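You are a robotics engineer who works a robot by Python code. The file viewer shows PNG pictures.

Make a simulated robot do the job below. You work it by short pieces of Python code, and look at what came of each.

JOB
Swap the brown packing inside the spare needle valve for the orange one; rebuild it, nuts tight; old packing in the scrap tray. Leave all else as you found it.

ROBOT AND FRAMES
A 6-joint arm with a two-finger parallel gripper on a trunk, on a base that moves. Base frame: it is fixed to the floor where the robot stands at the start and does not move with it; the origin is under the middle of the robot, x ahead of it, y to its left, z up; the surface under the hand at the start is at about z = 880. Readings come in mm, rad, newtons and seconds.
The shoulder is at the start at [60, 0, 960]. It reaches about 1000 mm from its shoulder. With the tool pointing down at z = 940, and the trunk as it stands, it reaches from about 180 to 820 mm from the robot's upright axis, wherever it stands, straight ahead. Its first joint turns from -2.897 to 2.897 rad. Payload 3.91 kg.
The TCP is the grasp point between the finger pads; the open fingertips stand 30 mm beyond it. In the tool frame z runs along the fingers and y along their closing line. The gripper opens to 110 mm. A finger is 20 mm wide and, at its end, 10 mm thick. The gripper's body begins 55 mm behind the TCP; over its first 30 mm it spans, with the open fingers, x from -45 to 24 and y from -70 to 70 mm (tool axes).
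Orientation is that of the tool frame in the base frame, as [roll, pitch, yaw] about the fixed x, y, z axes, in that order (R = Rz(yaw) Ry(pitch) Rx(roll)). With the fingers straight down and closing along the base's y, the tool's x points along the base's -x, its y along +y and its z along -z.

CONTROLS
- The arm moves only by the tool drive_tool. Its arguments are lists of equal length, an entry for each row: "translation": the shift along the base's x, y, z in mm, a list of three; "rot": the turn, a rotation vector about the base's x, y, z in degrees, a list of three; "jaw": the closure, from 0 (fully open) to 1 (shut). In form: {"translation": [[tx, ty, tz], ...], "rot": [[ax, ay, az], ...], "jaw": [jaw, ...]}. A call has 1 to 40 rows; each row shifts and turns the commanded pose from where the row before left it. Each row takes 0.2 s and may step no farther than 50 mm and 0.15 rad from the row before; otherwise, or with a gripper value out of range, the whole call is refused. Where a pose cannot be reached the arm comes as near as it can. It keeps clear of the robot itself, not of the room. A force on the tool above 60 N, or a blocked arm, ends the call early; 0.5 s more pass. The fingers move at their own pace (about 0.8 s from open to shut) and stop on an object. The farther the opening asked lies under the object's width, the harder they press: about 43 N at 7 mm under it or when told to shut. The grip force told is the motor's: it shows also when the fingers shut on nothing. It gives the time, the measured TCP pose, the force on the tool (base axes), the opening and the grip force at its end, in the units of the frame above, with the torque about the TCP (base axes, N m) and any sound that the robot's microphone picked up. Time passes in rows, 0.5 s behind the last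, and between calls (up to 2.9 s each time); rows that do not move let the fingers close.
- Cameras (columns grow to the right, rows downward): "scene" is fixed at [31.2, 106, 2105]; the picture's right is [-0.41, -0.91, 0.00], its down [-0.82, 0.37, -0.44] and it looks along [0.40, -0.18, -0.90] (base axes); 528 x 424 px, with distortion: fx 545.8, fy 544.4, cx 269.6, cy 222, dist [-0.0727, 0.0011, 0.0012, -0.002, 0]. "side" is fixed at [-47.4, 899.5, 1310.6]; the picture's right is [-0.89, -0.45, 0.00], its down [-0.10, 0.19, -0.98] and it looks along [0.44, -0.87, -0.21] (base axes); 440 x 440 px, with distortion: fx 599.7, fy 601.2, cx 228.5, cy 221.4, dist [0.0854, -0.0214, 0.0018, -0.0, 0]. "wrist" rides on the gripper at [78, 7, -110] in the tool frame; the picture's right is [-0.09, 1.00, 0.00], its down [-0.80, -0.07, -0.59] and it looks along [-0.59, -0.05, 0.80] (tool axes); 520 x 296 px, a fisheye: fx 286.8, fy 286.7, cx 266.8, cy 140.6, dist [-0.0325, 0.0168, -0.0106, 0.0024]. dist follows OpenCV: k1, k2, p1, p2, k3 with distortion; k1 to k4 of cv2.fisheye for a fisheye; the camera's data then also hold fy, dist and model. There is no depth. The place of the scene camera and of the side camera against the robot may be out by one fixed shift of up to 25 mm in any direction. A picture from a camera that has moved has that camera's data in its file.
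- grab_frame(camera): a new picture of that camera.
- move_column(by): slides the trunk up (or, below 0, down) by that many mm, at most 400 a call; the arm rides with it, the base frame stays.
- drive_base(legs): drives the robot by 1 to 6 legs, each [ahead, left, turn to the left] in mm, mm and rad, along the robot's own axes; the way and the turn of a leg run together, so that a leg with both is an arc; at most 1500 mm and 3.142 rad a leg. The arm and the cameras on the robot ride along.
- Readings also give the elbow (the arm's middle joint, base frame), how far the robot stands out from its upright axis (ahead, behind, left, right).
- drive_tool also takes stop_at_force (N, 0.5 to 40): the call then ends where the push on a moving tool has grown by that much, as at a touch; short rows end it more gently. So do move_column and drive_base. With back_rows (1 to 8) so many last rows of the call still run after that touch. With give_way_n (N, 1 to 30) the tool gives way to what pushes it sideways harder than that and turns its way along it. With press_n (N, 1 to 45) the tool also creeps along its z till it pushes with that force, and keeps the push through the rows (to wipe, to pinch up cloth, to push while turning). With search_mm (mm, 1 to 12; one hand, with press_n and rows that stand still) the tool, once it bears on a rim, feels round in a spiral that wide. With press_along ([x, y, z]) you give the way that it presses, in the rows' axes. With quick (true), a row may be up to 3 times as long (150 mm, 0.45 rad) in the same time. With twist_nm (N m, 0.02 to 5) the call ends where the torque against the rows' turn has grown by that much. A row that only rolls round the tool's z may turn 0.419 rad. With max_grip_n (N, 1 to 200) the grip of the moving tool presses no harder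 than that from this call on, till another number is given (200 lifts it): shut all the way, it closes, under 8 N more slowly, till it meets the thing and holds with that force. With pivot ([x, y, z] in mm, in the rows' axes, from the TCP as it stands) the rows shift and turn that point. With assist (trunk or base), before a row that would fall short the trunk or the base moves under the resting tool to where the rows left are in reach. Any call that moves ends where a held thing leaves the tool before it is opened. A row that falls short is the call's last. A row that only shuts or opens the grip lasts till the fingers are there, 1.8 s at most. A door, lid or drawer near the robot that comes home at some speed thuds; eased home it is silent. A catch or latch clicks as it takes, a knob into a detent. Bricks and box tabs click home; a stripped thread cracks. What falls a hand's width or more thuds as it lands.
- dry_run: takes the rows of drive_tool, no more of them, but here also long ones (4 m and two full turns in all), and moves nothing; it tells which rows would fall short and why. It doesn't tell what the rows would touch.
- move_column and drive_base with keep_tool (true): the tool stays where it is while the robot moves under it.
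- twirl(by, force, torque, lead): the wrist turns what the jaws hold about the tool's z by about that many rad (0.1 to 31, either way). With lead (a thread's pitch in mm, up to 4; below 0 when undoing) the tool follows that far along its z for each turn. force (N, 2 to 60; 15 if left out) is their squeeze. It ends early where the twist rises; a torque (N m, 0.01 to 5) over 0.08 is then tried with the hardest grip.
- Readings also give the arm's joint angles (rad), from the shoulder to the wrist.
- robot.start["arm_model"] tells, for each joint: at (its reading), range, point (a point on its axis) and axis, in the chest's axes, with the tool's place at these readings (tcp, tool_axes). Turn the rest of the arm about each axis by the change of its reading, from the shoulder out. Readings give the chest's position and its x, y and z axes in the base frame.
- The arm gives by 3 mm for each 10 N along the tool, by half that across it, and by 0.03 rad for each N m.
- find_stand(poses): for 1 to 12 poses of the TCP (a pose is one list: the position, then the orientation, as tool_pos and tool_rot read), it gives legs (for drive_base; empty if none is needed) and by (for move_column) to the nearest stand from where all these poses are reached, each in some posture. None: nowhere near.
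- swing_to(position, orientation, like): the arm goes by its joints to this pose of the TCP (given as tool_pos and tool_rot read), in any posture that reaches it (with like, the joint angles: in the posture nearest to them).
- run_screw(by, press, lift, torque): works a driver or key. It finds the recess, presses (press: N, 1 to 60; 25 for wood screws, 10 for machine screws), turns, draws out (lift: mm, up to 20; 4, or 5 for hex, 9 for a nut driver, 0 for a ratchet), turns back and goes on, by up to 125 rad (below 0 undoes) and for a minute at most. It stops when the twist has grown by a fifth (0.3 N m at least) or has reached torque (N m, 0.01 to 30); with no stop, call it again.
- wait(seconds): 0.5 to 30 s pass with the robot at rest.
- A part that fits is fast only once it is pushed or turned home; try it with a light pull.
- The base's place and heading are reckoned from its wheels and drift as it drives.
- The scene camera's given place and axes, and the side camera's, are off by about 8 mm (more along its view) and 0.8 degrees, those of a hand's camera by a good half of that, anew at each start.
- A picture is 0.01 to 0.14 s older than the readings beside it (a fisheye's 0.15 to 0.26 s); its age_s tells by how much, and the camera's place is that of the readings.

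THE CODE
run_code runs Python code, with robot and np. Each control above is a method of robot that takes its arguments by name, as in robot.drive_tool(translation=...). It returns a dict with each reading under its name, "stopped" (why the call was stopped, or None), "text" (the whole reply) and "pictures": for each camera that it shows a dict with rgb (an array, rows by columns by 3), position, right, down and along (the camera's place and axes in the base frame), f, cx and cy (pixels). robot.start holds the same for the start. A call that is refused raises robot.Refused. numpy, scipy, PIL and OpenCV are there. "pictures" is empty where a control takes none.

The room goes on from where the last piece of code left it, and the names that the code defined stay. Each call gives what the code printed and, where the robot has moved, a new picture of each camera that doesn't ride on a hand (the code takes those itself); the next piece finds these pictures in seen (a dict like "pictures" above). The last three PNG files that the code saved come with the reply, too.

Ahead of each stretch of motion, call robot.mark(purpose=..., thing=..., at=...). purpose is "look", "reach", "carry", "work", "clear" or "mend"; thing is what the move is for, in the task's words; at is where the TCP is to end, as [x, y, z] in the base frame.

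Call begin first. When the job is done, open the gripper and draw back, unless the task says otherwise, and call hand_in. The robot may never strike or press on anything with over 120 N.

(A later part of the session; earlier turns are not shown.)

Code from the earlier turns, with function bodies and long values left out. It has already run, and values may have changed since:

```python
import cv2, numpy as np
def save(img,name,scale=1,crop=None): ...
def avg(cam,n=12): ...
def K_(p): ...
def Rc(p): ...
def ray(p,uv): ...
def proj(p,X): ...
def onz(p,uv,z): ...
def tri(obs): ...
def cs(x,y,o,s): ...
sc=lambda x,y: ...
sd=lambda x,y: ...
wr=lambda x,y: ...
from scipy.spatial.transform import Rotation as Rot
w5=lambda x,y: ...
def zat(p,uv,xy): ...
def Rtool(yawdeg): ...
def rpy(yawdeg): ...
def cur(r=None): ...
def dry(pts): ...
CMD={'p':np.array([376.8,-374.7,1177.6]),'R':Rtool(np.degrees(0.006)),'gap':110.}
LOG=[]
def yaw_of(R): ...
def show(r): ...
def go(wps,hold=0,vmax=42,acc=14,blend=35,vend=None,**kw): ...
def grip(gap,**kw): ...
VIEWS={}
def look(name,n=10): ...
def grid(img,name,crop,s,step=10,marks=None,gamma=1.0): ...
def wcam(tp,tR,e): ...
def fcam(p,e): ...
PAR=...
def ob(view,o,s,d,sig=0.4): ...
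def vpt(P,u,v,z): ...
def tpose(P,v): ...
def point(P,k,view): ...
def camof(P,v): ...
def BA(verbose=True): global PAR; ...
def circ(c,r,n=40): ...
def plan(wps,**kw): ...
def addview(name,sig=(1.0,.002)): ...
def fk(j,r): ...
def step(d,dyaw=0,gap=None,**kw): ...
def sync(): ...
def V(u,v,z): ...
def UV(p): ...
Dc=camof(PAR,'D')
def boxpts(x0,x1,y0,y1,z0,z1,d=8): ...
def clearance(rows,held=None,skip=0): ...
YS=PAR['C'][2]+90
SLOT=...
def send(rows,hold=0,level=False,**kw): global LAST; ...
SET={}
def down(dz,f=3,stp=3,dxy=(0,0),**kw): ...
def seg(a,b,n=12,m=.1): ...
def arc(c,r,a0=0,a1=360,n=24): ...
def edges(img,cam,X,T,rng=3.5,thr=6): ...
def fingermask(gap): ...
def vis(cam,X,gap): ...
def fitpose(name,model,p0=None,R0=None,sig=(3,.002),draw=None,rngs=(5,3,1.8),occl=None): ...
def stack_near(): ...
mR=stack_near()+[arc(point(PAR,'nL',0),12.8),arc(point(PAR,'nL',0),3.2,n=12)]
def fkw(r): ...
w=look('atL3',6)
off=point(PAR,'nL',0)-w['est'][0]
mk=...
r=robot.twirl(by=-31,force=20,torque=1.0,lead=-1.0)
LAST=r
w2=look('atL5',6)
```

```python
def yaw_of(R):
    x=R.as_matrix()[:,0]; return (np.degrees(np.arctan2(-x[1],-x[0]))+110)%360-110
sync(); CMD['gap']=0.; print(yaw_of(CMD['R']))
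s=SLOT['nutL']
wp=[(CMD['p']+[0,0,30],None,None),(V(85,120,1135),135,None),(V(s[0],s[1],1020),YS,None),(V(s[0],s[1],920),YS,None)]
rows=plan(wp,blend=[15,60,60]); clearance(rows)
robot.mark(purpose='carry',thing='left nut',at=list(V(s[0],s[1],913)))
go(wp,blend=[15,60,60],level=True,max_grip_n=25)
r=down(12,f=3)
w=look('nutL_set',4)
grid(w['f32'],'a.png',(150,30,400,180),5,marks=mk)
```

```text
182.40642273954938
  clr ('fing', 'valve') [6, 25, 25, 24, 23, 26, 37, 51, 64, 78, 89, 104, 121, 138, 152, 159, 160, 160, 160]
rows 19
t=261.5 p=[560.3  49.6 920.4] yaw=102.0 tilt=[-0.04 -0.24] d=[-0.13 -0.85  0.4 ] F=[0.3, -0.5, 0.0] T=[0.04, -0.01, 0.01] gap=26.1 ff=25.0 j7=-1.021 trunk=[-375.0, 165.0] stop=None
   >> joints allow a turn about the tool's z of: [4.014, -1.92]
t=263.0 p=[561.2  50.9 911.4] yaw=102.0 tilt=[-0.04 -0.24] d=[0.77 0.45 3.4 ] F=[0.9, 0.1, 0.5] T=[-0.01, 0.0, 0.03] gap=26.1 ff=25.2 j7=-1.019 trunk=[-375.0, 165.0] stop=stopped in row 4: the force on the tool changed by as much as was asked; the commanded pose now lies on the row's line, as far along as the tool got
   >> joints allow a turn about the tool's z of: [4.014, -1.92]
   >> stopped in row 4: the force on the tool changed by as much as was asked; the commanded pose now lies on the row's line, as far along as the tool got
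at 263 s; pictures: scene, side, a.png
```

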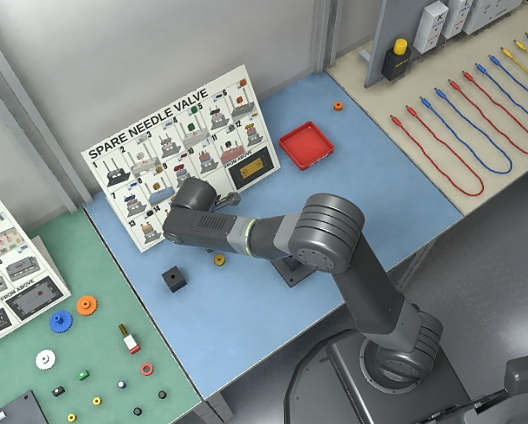

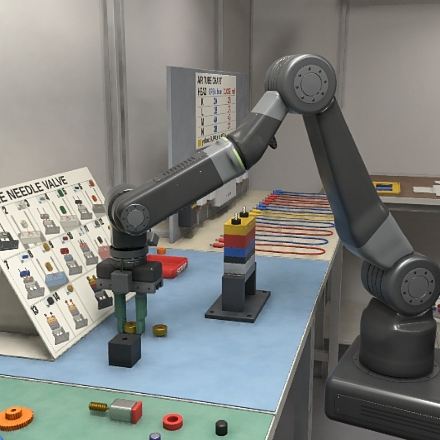

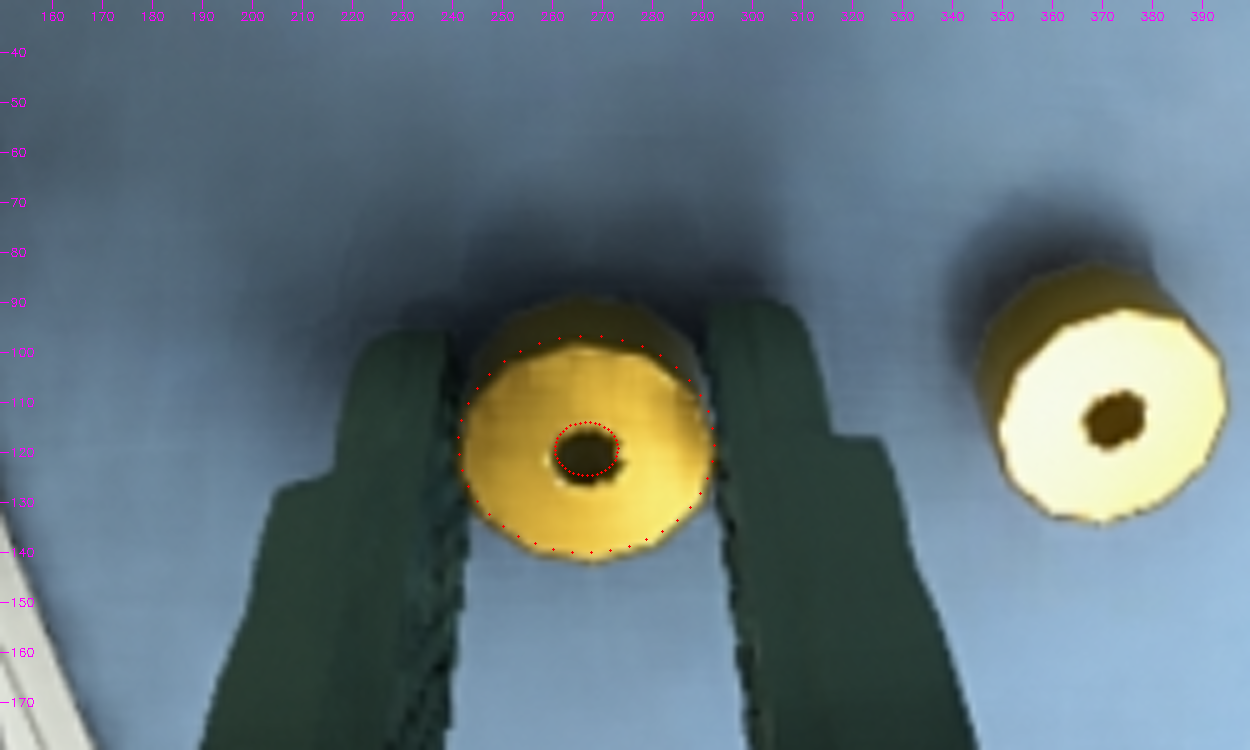

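```python
SET['nutL']=(np.array([560.7,50.4,912.0]),YS); CMD['p'][2]=912.0
robot.mark(purpose='clear',thing='left nut',at=list(CMD['p']+[0,0,40]))
grip(38)
PL=V(0,33.6,1095)
wp=[(V(160,185,1020),YS,None),(V(70,100,1150),None,32),(PL+[0,0,45],None,None),(PL,None,None)]
rows=plan(wp,blend=[60,50,25]); clearance(rows); print(rows[:,4])
robot.mark(purpose='reach',thing='left spacer',at=list(PL))
go(wp,blend=[60,50,25],hold=2)
w=look('spL',8)
c=wcam(CMD['p'],CMD['R'],PAR['ew'])
def ytop():
    d=PAR['dim'];z=PAR['z'][1]
    return [seg(V(su*d[1],-d[2],z),V(su*d[1],d[2],z),20) for su in(1,-1)]+[seg(V(-d[1],sv*d[2],z),V(d[1],sv*d[2],z),12) for sv in(1,-1)]
mk=[(proj(c,m[0]),(255,0,0)) for m in ytop()+[arc(V(0,33.6,1070.5),9),arc(V(0,-33.6,1070.5),9)]]
grid(w['f32'],'a.png',(180,0,350,150),7,marks=mk)
```

```text
t=263.7 p=[560.3  51.3 911.7] yaw=102.0 tilt=[-0.13 -0.38] d=[-0.13  0.85 -0.3 ] F=[0.0, -0.4, -0.2] T=[-0.03, 0.02, 0.0] gap=37.7 ff=0.1 j7=-1.019 trunk=[-375.0, 165.0] stop=None
   >> mean force: [-0.22, 0.01, 0.05]
   >> joints allow a turn about the tool's z of: [4.014, -1.92]
  clr ('fing', 'valve') [154, 154, 155, 145, 124, 97, 74, 47, 30, 26, 5, 0, 0]
[38. 38. 32. 32. 32. 32. 32. 32. 32. 32. 32. 32. 32.]
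rows 13
t=267.5 p=[ 432.4 -129.8 1095.2] yaw=102.0 tilt=[-0.08  0.22] d=[-2.37  0.67  0.2 ] F=[-0.1, 0.0, 0.7] T=[0.0, -0.02, 0.01] gap=32.1 ff=0.1 j7=-1.159 trunk=[-375.0, 165.0] stop=None
   >> mean force: [-0.01, -0.18, -0.04]
   >> joints allow a turn about the tool's z of: [4.014, -1.745]
at 267 s; pictures: scene, side, a.png
```

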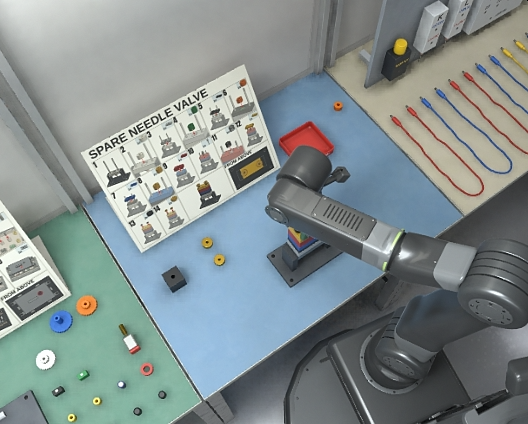

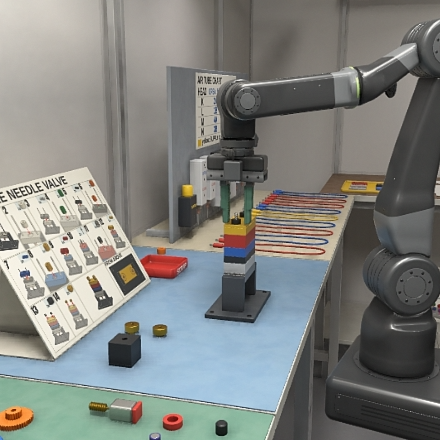

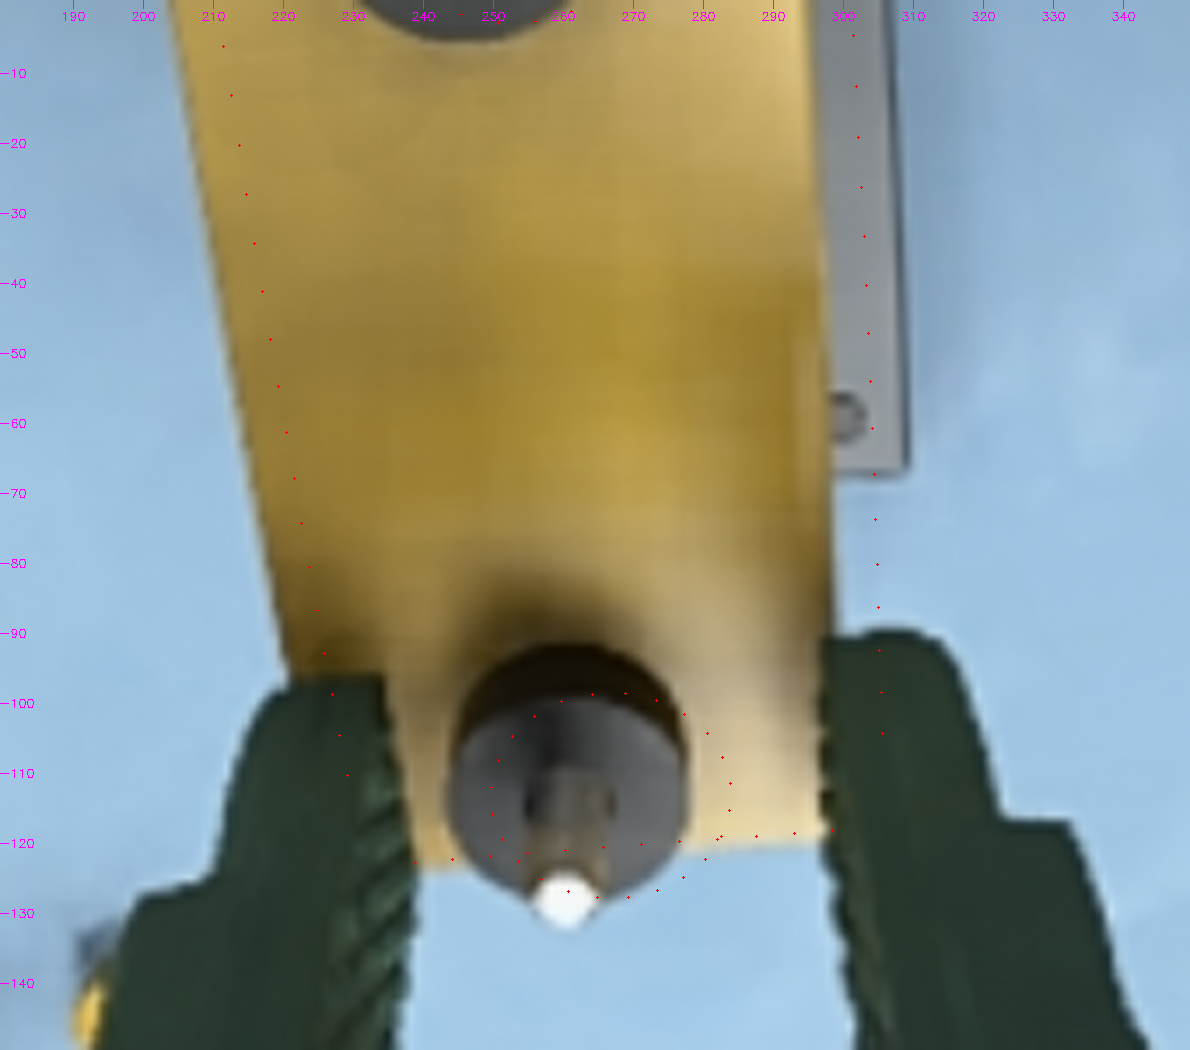

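```python
d=PAR['dim'];z=PAR['z']
def foot():
    return [seg(V(-48,20,889.3),V(-48,82,889.3),10),seg(V(48,20,889.3),V(48,82,889.3),10)]
mY=ytop()+[arc(V(0,33.6,1070.5),9),arc(V(0,-33.6,1070.5),9),arc(V(0,33.6,1081.7),2.4,n=12)]
fitpose('spL',mY,p0=CMD['p']+[-3.2,-.8,0],draw=('a.png',(180,0,350,150),7))
print(fkw(LAST)[0],LAST['chest position'],LAST['robot x, y, heading'],LAST['chest axes'])
d2=avg('side',4); w=VIEWS['spL']
tp,tR=w['est']
grid(d2['f32'],'b.png',(210,180,275,255),12,step=5,marks=[(proj(Dc,tp+tR.apply([[x,y,30] for x in(-9,9) for y in(-16,16)])),(255,0,0))])
```

```text
spL est [ 431.7  -132.08 1094.97] uv [  -3.34   32.65 1094.97] +- [0.1  0.16 0.25] est-cmd [-3.07 -1.61 -0.03] yaw 101.91 tilt [-0.07  0.25] n 70 mad 0.35
[ 433.58 -129.06 1095.93] [78.4, -262.5, 960.7] [78.9, -263.1, 0.01] [[1.0, 0.0059, -0.0001], [-0.0059, 1.0, -0.0003], [0.0001, 0.0003, 1.0]]
at 267 s; pictures: a.png, b.png
```

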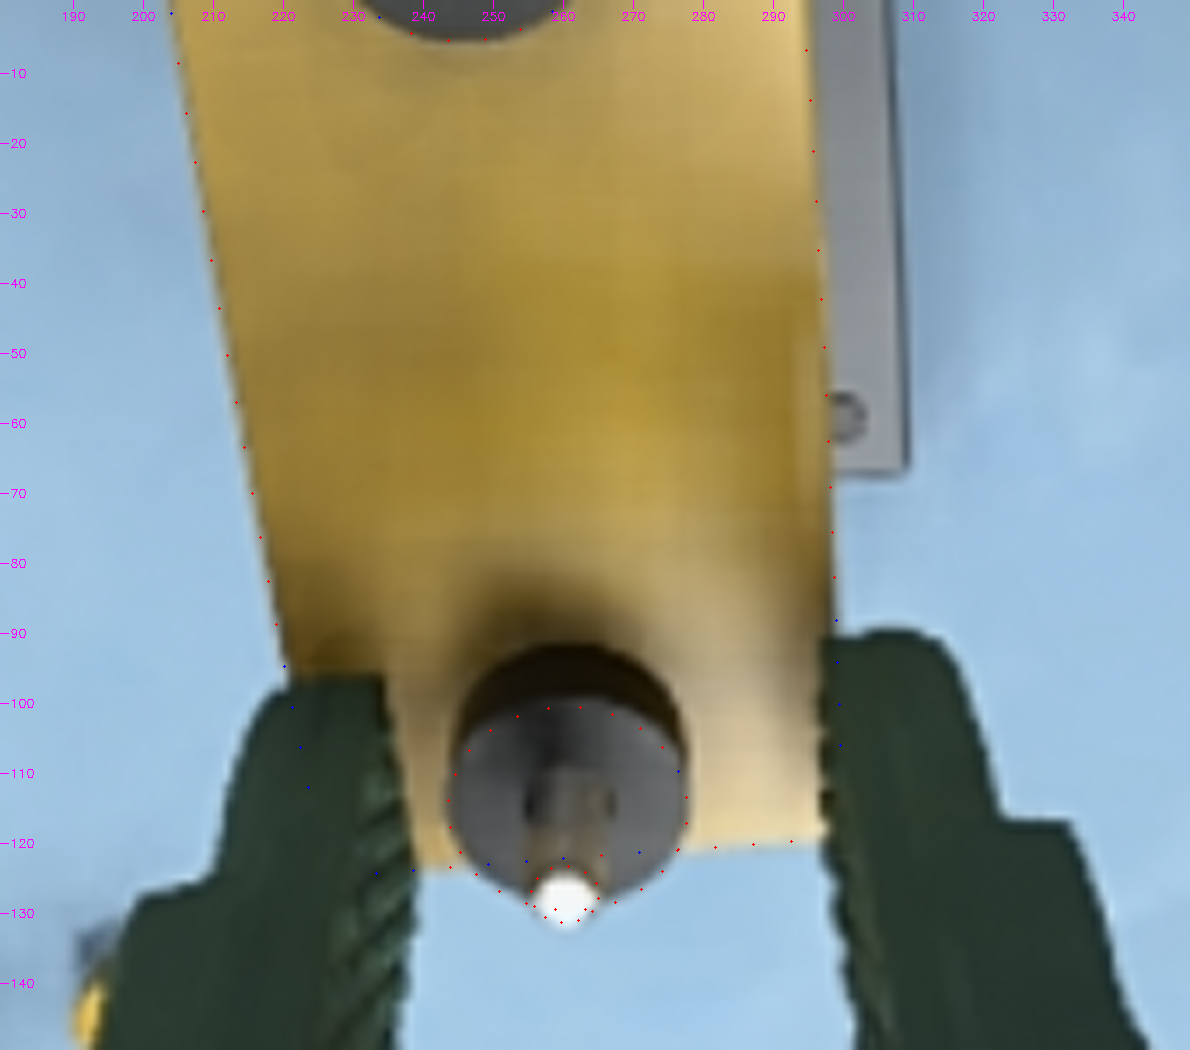

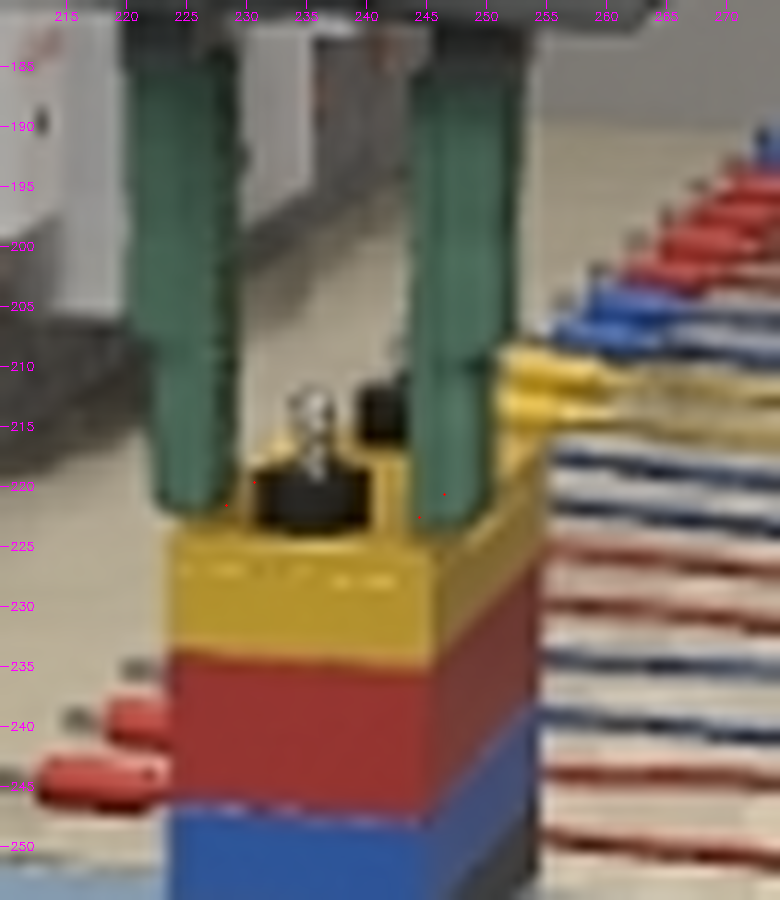

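```python
def dUV(du,dv,dz=0): return V(du,dv,dz)-V(0,0,0)
send([np.r_[CMD['p']+dUV(2.8,0.6,-1.0),YS,32],np.r_[CMD['p']+dUV(2.8,0.6,-1.0),YS,0]],hold=2,max_grip_n=15)
w=look('spL_g',8)
fitpose('spL_g',mY,p0=V(0,33.5,1094),draw=('a.png',(180,0,350,150),7))
print(fkw(LAST)[0])
```

```text
t=269.5 p=[ 436.1 -128.3 1092.5] yaw=102.0 tilt=[-0.11  0.09] d=[-1.29  1.01 -1.5 ] F=[0.3, -0.5, -0.5] T=[-0.04, 0.01, -0.01] gap=18.3 ff=12.3 j7=-1.159 trunk=[-375.0, 165.0] stop=None
   >> mean force: [-0.45, -1.07, 0.17]
   >> joints allow a turn about the tool's z of: [4.014, -1.745]
spL_g est [ 434.96 -128.76 1091.96] uv [   0.53   35.23 1091.96] +- [0.11 0.28 0.34] est-cmd [-2.43  0.55 -2.04] yaw 101.98 tilt [-0.07  0.11] n 47 mad 0.30
[ 435.52 -128.   1094.52]
at 270 s; pictures: scene, side, a.png
```

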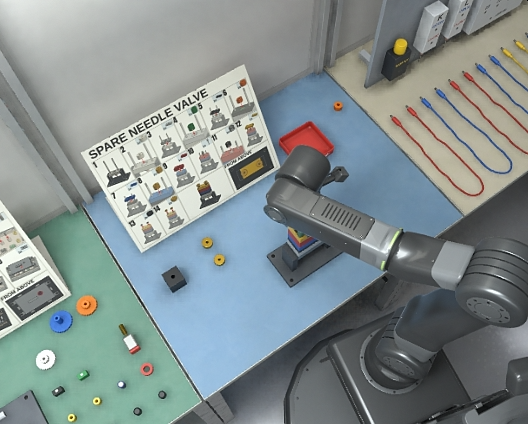

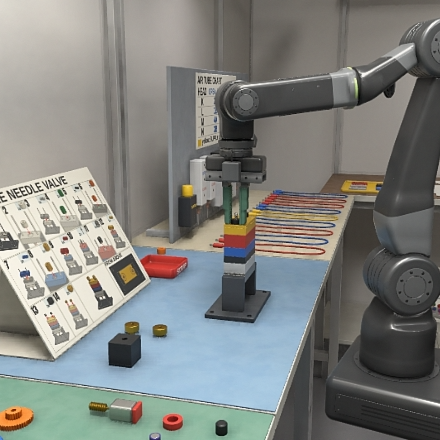

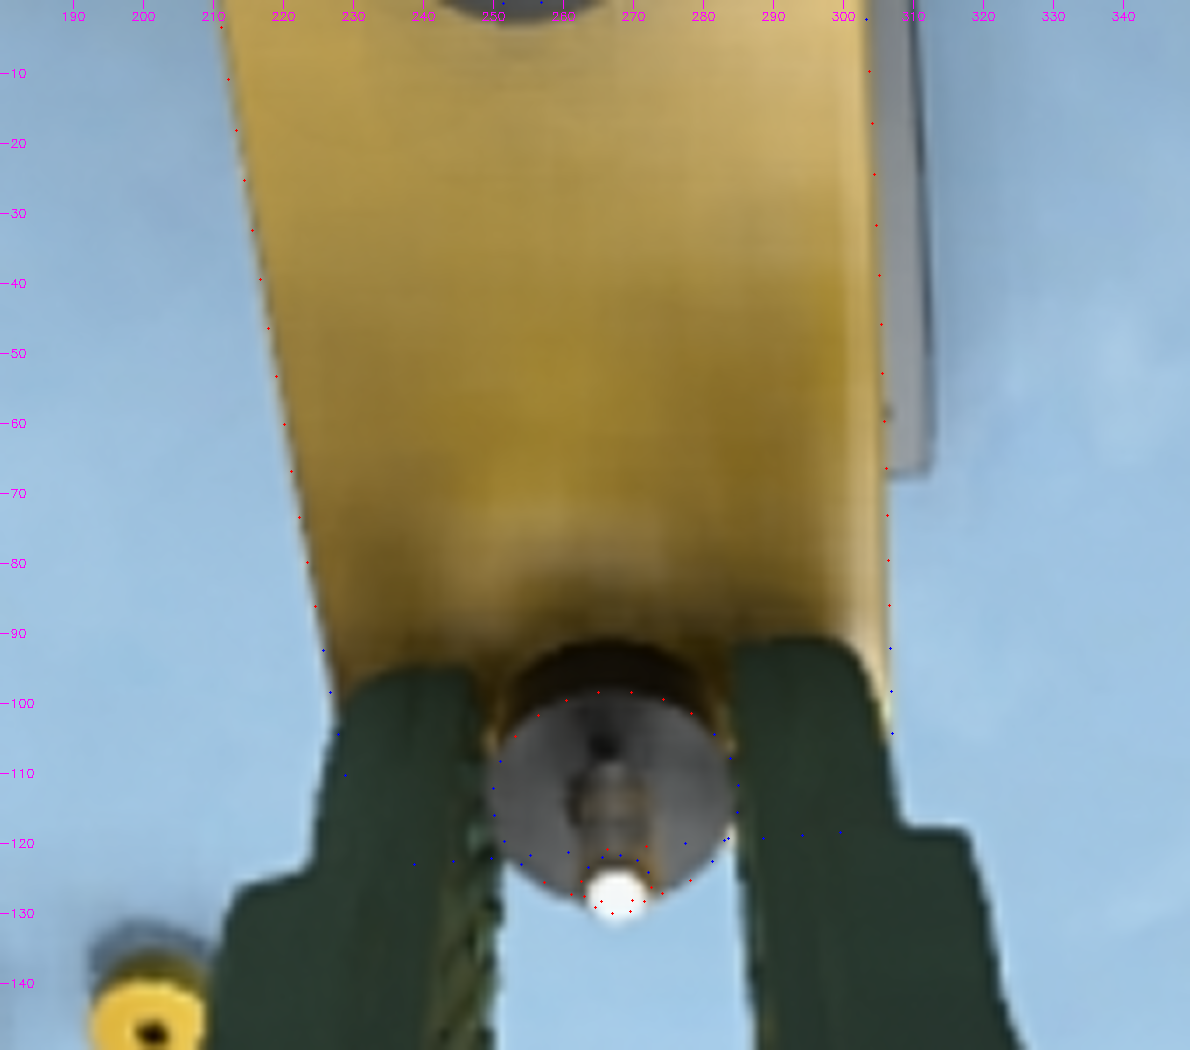

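```python
s=SLOT['spL']
wp=[(CMD['p']+[0,0,45],None,None),(V(90,100,1130),None,None),(V(s[0],s[1],1010),None,None),(V(s[0],s[1],920),None,None)]
rows=plan(wp,blend=[15,60,60],acc=12); clearance(rows)
robot.mark(purpose='carry',thing='left spacer',at=list(V(s[0],s[1],913)))
go(wp,blend=[15,60,60],acc=12)
r=down(12,f=3)
w=look('spL_set',4)
grid(w['f32'],'a.png',(150,30,400,180),5)
```

```text
clr ('fing', 'valve') [0, 4, 21, 18, 40, 68, 89, 110, 125, 133, 134, 134, 134]
rows 13
t=273.1 p=[567.7  12.  920. ] yaw=102.0 tilt=[-0.11  0.09] d=[-0.91  0.71  0.  ] F=[-0.7, 1.1, -0.3] T=[0.0, 0.01, 0.01] gap=18.3 ff=12.2 j7=-1.087 trunk=[-375.0, 165.0] stop=None
   >> joints allow a turn about the tool's z of: [4.014, -1.92]
t=274.6 p=[567.3  11.3 910.5] yaw=102.0 tilt=[-0.11  0.09] d=[-1.31  0.01  2.5 ] F=[0.0, -0.6, -0.5] T=[0.02, 0.01, 0.01] gap=18.3 ff=12.0 j7=-1.089 trunk=[-375.0, 165.0] stop=stopped in row 4: the force on the tool changed by as much as was asked; the commanded pose now lies on the row's line, as far along as the tool got
   >> joints allow a turn about the tool's z of: [4.014, -1.92]
   >> stopped in row 4: the force on the tool changed by as much as was asked; the commanded pose now lies on the row's line, as far along as the tool got
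at 275 s; pictures: scene, side, a.png
```

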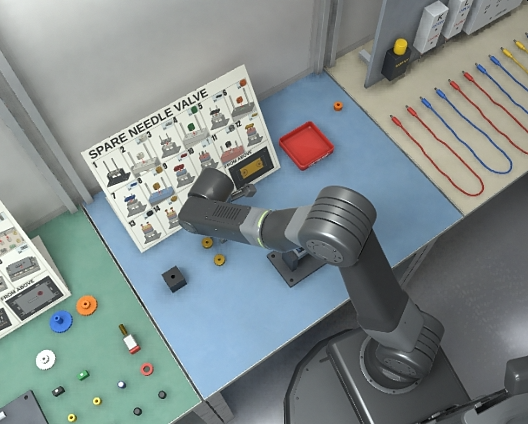

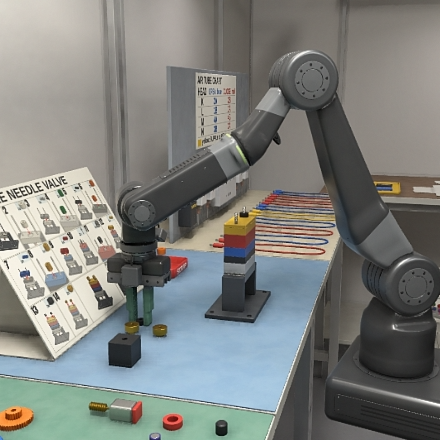

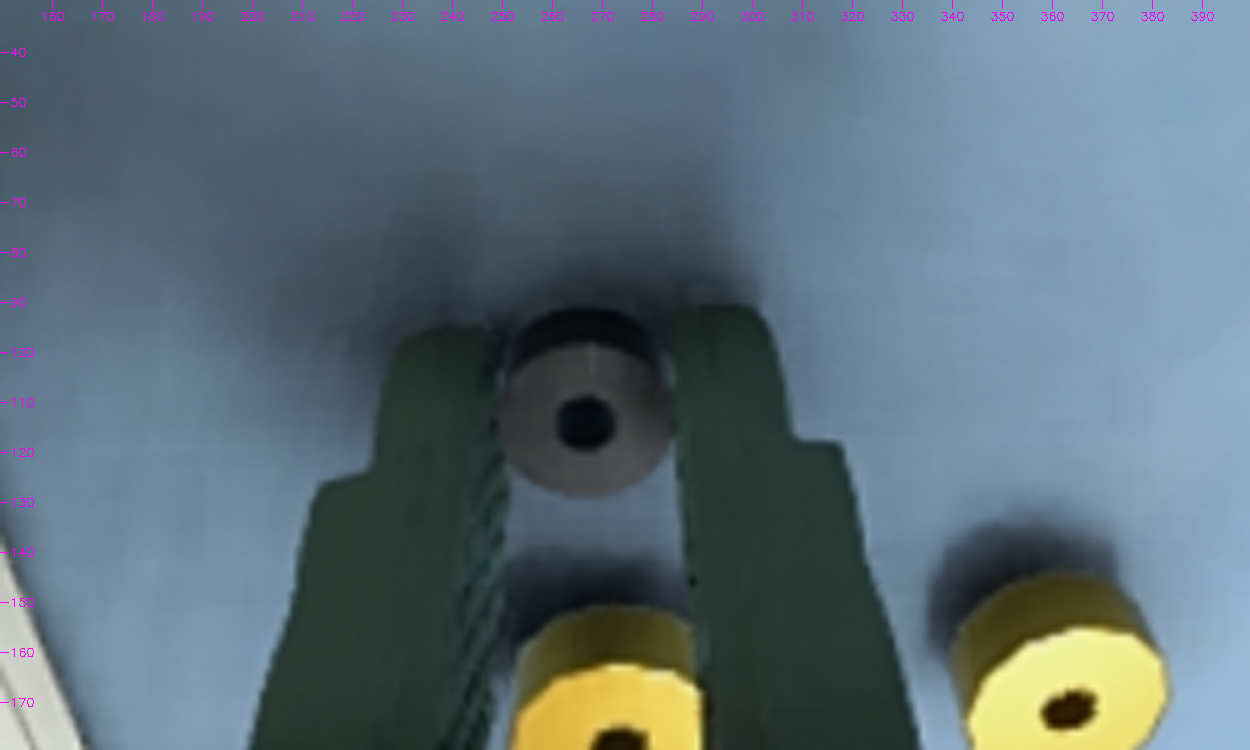

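```python
SET['spL']=(CMD['p'].copy(),YS); CMD['p'][2]=911.2
robot.mark(purpose='clear',thing='left spacer',at=list(CMD['p']+[0,0,40]))
grip(32)
BIAS=np.array([-3.0,-1.4,-0.5])
PR=V(0,-33.6,1093.8)-BIAS
wp=[(V(160,145,1010),YS,None),(V(70,60,1160),None,None),(PR+[0,0,50],None,None),(PR,None,None)]
rows=plan(wp,blend=[60,50,25]); clearance(rows)
robot.mark(purpose='reach',thing='right spacer',at=list(PR))
go(wp,blend=[60,50,25],hold=2)
w=look('spR',8)
def endR(ks=(1,2,3,4)):
    d=PAR['dim'];z=PAR['z']
    return [seg(V(-d[1],-d[2],z[k]),V(d[1],-d[2],z[k]),12) for k in ks]+[seg(V(su*d[1],-d[2],z[ks[0]]),V(su*d[1],-d[2],z[5]),14) for su in(1,-1)]
mYR=ytop()+endR((2,3,4))+[arc(V(0,-33.6,1070.5),9.2),arc(V(0,-33.6,1081.7),2.4,n=12)]
fitpose('spR',mYR,p0=CMD['p']+BIAS,draw=('a.png',(180,0,350,180),6))
print(fkw(LAST)[0],LAST['chest position'])
```

```text
t=275.4 p=[566.9  11.8 910.6] yaw=102.1 tilt=[-0.24  0.13] d=[-1.71  0.51 -0.6 ] F=[0.1, 0.6, 0.9] T=[0.04, 0.0, -0.01] gap=32.5 ff=0.1 j7=-1.087 trunk=[-375.0, 165.0] stop=None
   >> mean force: [0.09, 0.05, 0.27]
   >> joints allow a turn about the tool's z of: [4.014, -1.92]
  clr ('fing', 'valve') [129, 129, 127, 116, 97, 73, 54, 39, 38, 35, 29, 4, 0, 0]
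rows 14
t=279.3 p=[ 451.2 -194.  1092. ] yaw=102.1 tilt=[-0.13  0.15] d=[-0.32  0.85 -2.3 ] F=[0.1, 0.2, -0.3] T=[0.05, 0.03, 0.03] gap=32.5 ff=0.0 j7=-1.361 trunk=[-375.0, 165.0] stop=None
   >> mean force: [0.24, 0.0, -0.12]
   >> joints allow a turn about the tool's z of: [4.363, -1.571]
spR est [ 449.3  -195.63 1094.03] uv [   0.89  -33.15 1094.03] +- [0.1  0.29 0.4 ] est-cmd [-2.22 -0.77 -0.27] yaw 102.16 tilt [-0.09 -0.12] n 109 mad 0.17
[ 450.73 -193.34 1093.72] [79.0, -262.8, 959.4]
at 279 s; pictures: scene, side, a.png
```

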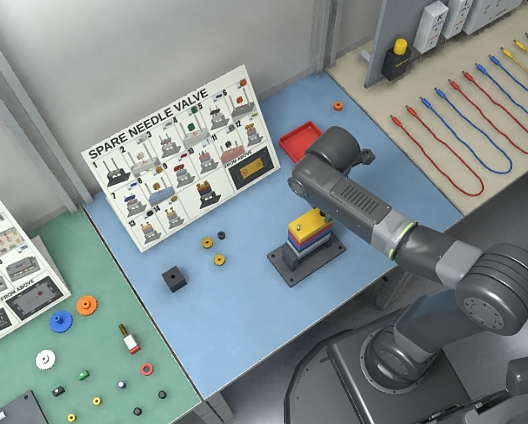

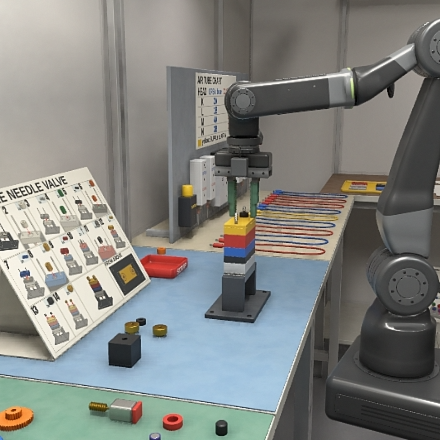

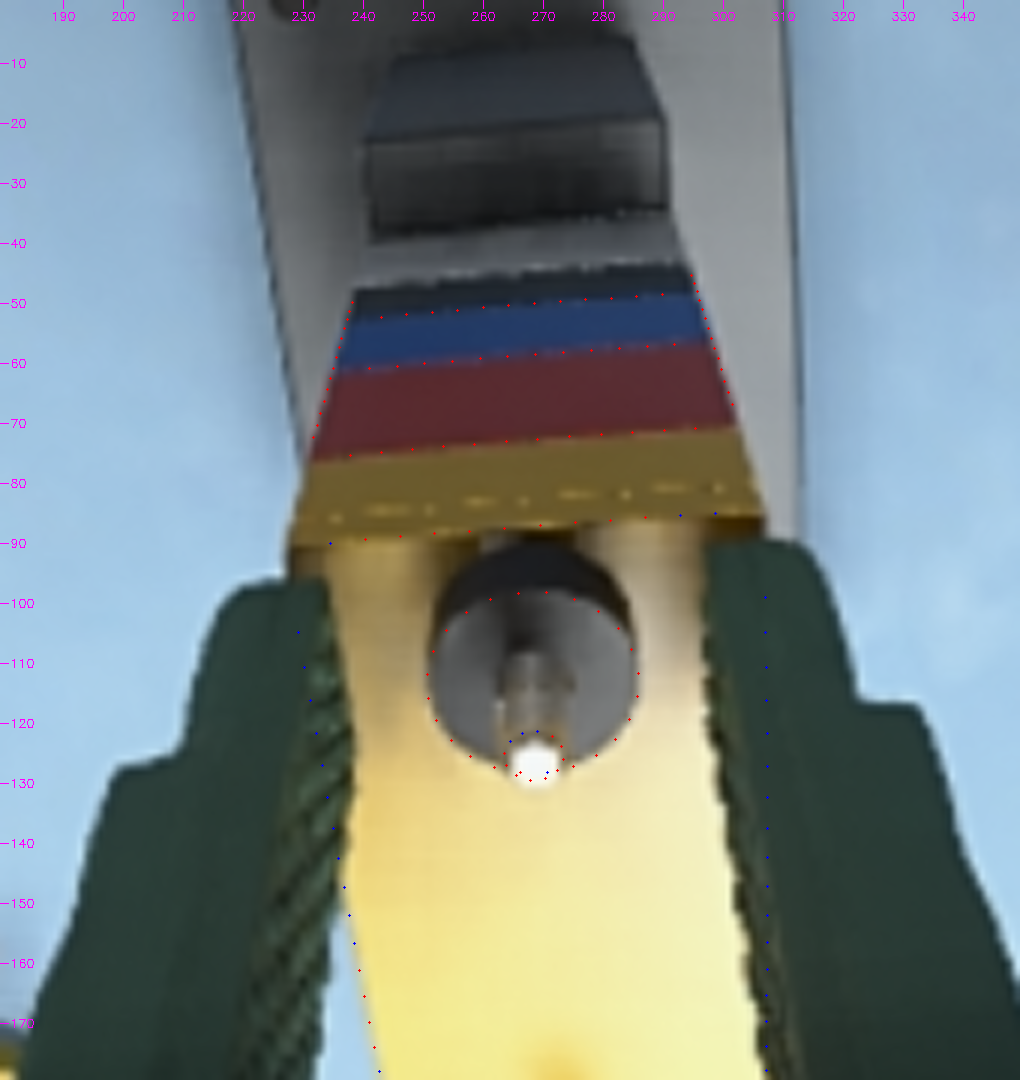

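```python
def close(du=0,dv=0,dz=0,f=15,hold=1):
    y=yaw_of(CMD['R']); p=CMD['p']+dUV(du,dv,dz); rows=[np.r_[p,y,0]]
    if abs(du)+abs(dv)+abs(dz)>0: rows=[np.r_[p,y,CMD['gap']]]+rows
    return send(rows,hold=hold,max_grip_n=f)
r=close(-0.6,-0.3,-0.7)
w=look('spR_g',4)
if 17<r['finger_gap']<20 and np.linalg.norm(r['contact_force'])<6:
    s=SLOT['spR']
    wp=[(CMD['p']+[0,0,45],None,None),(V(70,50,1145),None,None),(V(s[0],s[1],1050),None,None),(V(s[0],s[1],919),None,None)]
    rows=plan(wp,blend=[15,60,60],acc=12); clearance(rows)
    robot.mark(purpose='carry',thing='right spacer',at=list(V(s[0],s[1],912)))
    go(wp,blend=[15,60,60],acc=12)
    r=down(12,f=3)
    w=look('spR_set',4)
grid(w['f32'],'a.png',(150,30,400,180),5)
```

```text
t=281.2 p=[ 449.2 -195.8 1093.3] yaw=102.1 tilt=[-0.21  0.01] d=[-1.79 -0.53 -0.3 ] F=[-1.8, 0.4, 0.0] T=[0.02, -0.01, 0.02] gap=18.2 ff=11.8 j7=-1.361 trunk=[-375.0, 165.0] stop=None
   >> mean force: [-0.27, -0.51, 0.33]
   >> joints allow a turn about the tool's z of: [4.363, -1.571]
  clr ('fing', 'valve') [0, 5, 23, 25, 28, 39, 58, 80, 92, 94, 94, 94, 94]
rows 13
t=284.7 p=[514.9   0.3 918.4] yaw=102.2 tilt=[-0.21  0.01] d=[ 0.13  0.25 -0.6 ] F=[0.7, -0.3, -0.1] T=[0.01, -0.03, -0.04] gap=18.2 ff=12.1 j7=-1.033 trunk=[-375.0, 165.0] stop=None
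   >> joints allow a turn about the tool's z of: [4.014, -1.92]
t=286.2 p=[514.6   0.8 911. ] yaw=102.1 tilt=[-0.21  0.01] d=[-0.17  0.75  4.  ] F=[-0.6, -0.2, -0.2] T=[0.02, 0.03, -0.04] gap=18.2 ff=12.9 j7=-1.031 trunk=[-375.0, 165.0] stop=stopped in row 4: the force on the tool changed by as much as was asked; the commanded pose now lies on the row's line, as far along as the tool got
   >> joints allow a turn about the tool's z of: [4.014, -1.92]
   >> stopped in row 4: the force on the tool changed by as much as was asked; the commanded pose now lies on the row's line, as far along as the tool got
at 286 s; pictures: scene, side, a.png
```

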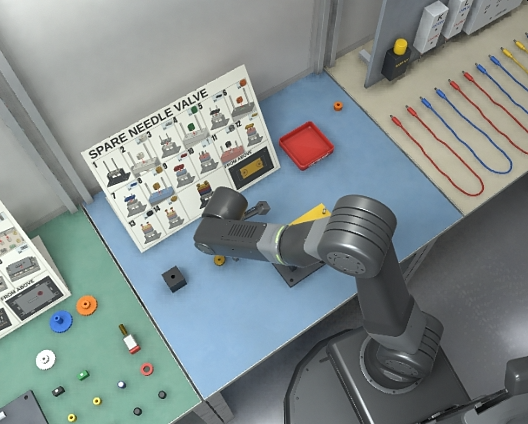

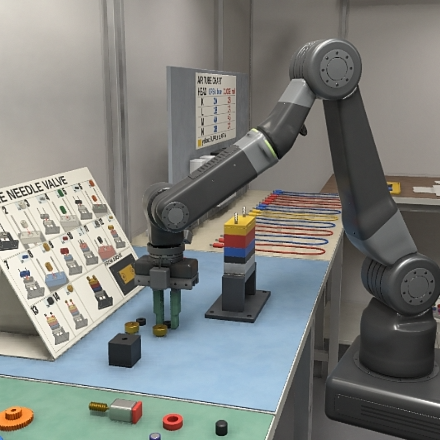

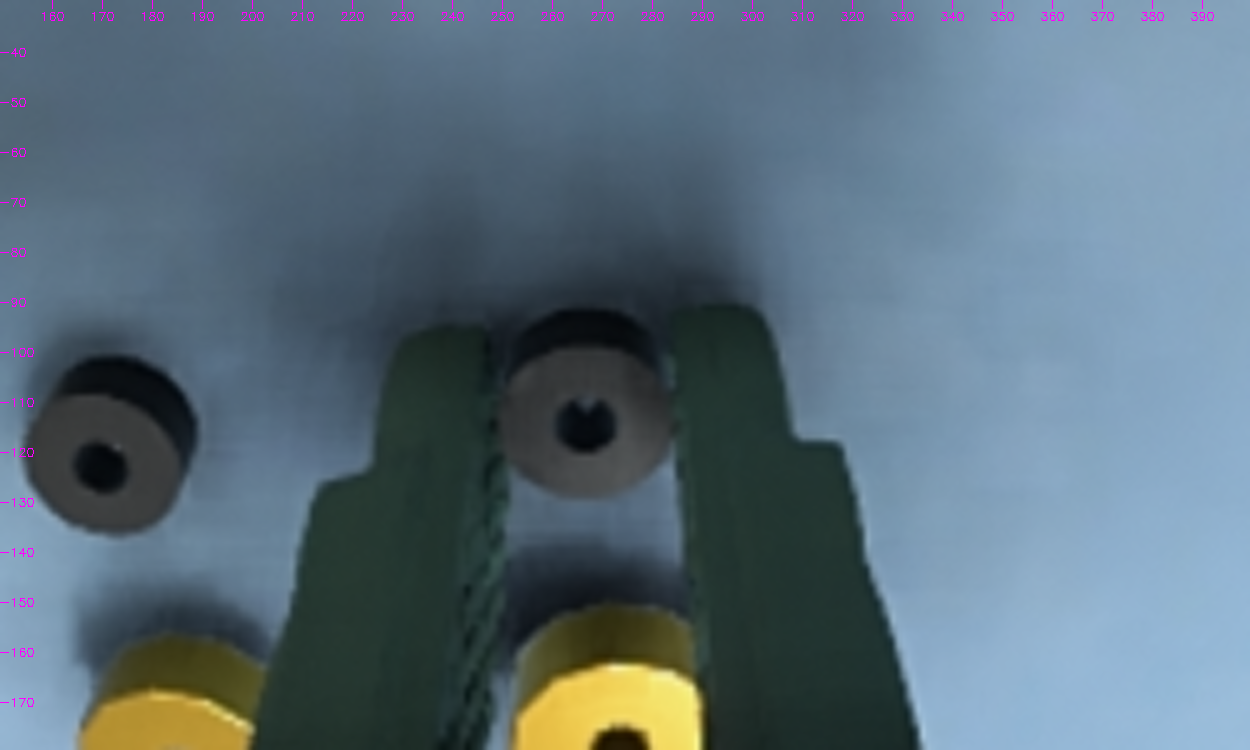

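```python
SET['spR']=(CMD['p'].copy(),YS)
robot.mark(purpose='clear',thing='right spacer',at=list(CMD['p']+[0,0,40]))
grip(32)
BIAS=np.array([-2.5,-1.0,-0.5])
PY=V(0,0,1075)-BIAS
wp=[(V(105,145,960),None,32),(V(100,138,1050),None,58),(V(50,65,1160),None,None),(PY+[0,0,65],None,None),(PY,None,None)]
rows=plan(wp,blend=[30,60,50,25]); clearance(rows); print(rows[:,4])
robot.mark(purpose='reach',thing='yellow cover',at=list(PY))
go(wp,blend=[30,60,50,25],hold=2)
w=look('yel',8)
mY0=ytop()+[arc(V(0,sv*33.6,1081.7),2.4,n=12) for sv in(1,-1)]+endR((2,3,4))
fitpose('yel',mY0,p0=CMD['p']+BIAS,draw=('a.png',(170,0,370,190),6))
print(fkw(LAST)[0],LAST['chest position'])
```

```text
t=286.7 p=[514.6   0.8 910.8] yaw=102.2 tilt=[-0.21  0.01] d=[-0.17  0.75 -0.2 ] F=[-0.6, -1.0, 0.8] T=[0.03, -0.04, 0.03] gap=32.3 ff=0.2 j7=-1.031 trunk=[-375.0, 165.0] stop=None
   >> mean force: [0.06, -0.38, 1.03]
   >> joints allow a turn about the tool's z of: [4.014, -1.92]
  clr ('fing', 'valve') [91, 84, 83, 78, 65, 45, 23, 30, 34, 18, 3, 3, 3]
[32. 58. 58. 58. 58. 58. 58. 58. 58. 58. 58. 58. 58.]
rows 13
t=290.7 p=[ 443.4 -159.6 1074.2] yaw=102.1 tilt=[-0.3  -0.12] d=[-0.74  2.76 -1.3 ] F=[0.0, -0.5, -0.4] T=[0.01, 0.03, 0.01] gap=58.2 ff=0.1 j7=-1.253 trunk=[-375.0, 165.0] stop=None
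   >> mean force: [0.12, 0.02, -0.06]
   >> joints allow a turn about the tool's z of: [4.189, -1.745]
yel est [ 442.41 -161.55 1074.62] uv [   1.12    1.62 1074.62] +- [0.06 0.09 0.23] est-cmd [-1.73  0.82 -0.88] yaw 101.99 tilt [-0.08 -0.06] n 125 mad 0.18
[ 442.25 -160.84 1073.56] [77.4, -264.4, 959.0]
at 291 s; pictures: scene, side, a.png
```

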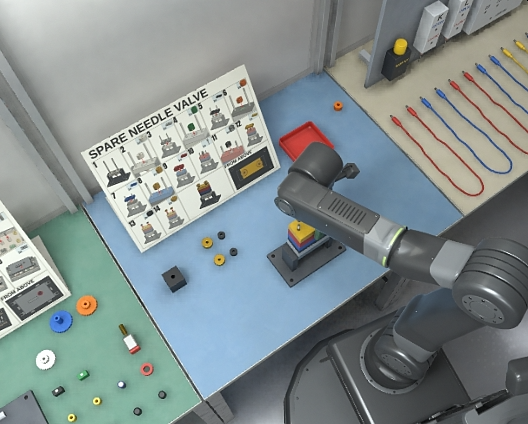

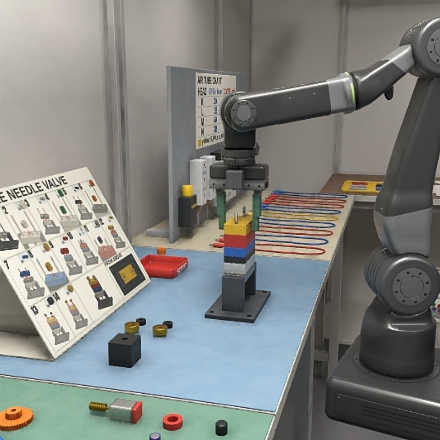

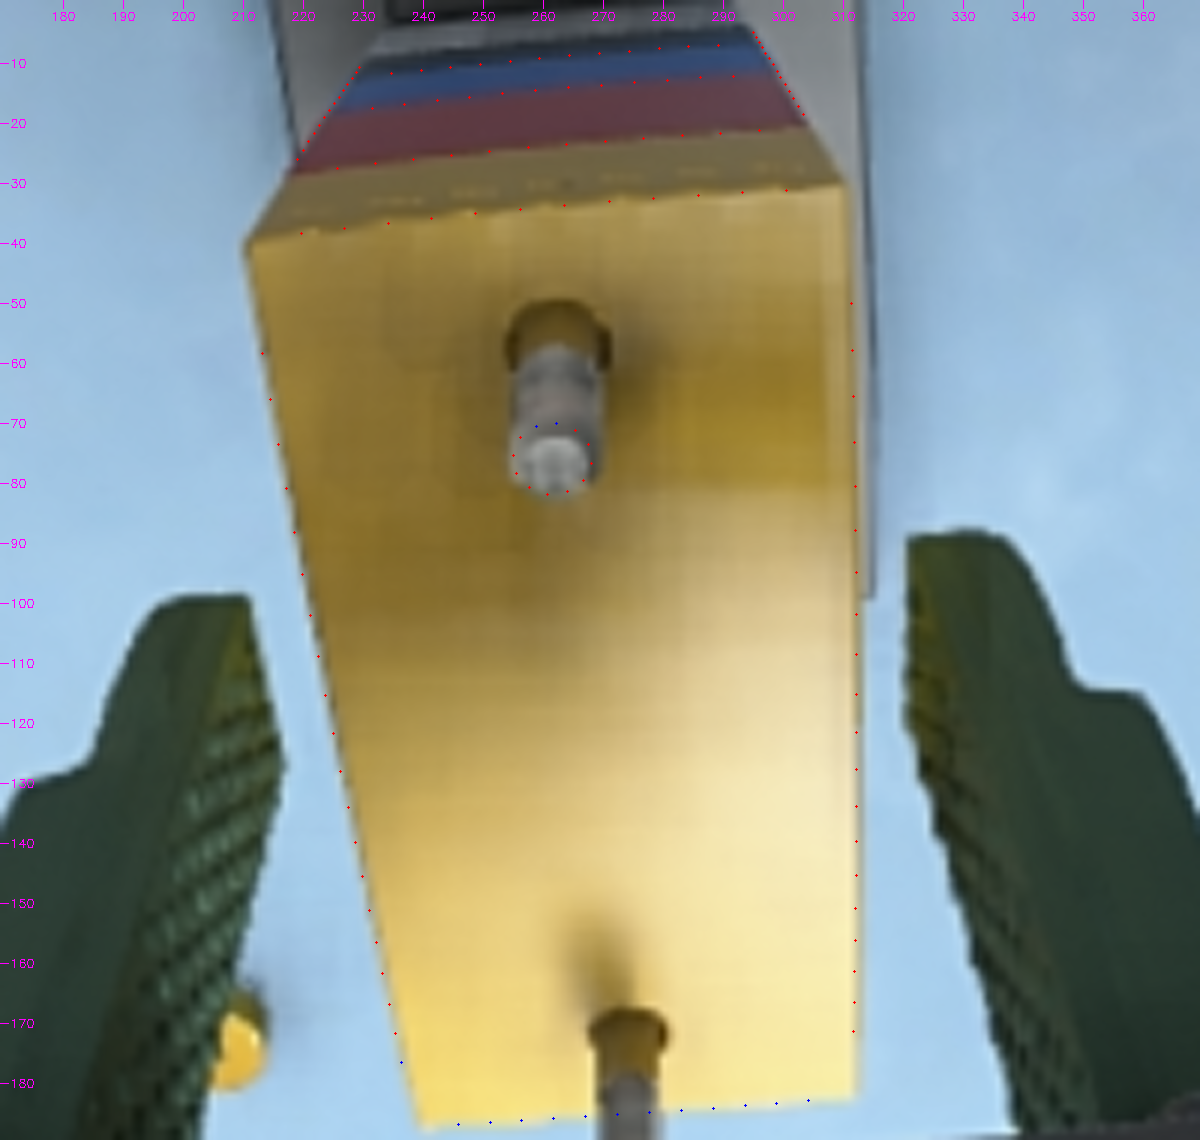

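```python
r=close(-0.7,-0.9,0,f=25)
w=look('yel_g',6); fitpose('yel_g',mY0,p0=V(0,0,1074.6))
def up(dz,f=10,stp=5,**kw):
    n=int(np.ceil(dz/stp)); y=yaw_of(CMD['R']); p0=CMD['p'].copy()
    r=send([np.r_[p0+[0,0,dz*(i+1)/n],y,CMD['gap']] for i in range(n)],stop_at_force=f,**kw)
    if r['stopped']: CMD['p']=np.r_[p0[:2],r['tool_pos'][2]]; CMD['R']=Rtool(y)
    return r
robot.mark(purpose='carry',thing='yellow cover',at=list(V(*SLOT['yellow'],915)))
if 41<r['finger_gap']<46: r=up(50,f=12)
w=look('yel_up',6)
grid(w['f32'],'a.png',(170,0,370,190),5)
grid(avg('side',4)['f32'],'b.png',(205,170,275,265),11,step=5)
```

```text
t=292.2 p=[ 442.1 -162.2 1074. ] yaw=101.8 tilt=[-0.08 -0.07] d=[-1.54  1.19 -1.5 ] F=[-1.0, -0.7, 0.8] T=[-0.19, 0.03, 0.04] gap=43.9 ff=26.1 j7=-1.251 trunk=[-375.0, 165.0] stop=None
   >> mean force: [-1.18, -1.07, 0.88]
   >> joints allow a turn about the tool's z of: [4.189, -1.745]
yel_g est [ 441.25 -162.9  1074.84] uv [  -0.29    0.53 1074.84] +- [0.07 0.1  0.32] est-cmd [-2.39  0.49 -0.66] yaw 101.97 tilt [ 0.08 -0.12] n 101 mad 0.21
t=294.7 p=[ 443.6 -163.  1124.3] yaw=101.7 tilt=[-0.06  0.11] d=[-0.04  0.39 -1.2 ] F=[-0.1, -0.2, -2.5] T=[0.01, -0.02, 0.02] gap=43.9 ff=25.2 j7=-1.255 trunk=[-375.0, 165.0] stop=None
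   >> joints allow a turn about the tool's z of: [4.189, -1.745]
at 295 s; pictures: scene, side, a.png, b.png
```

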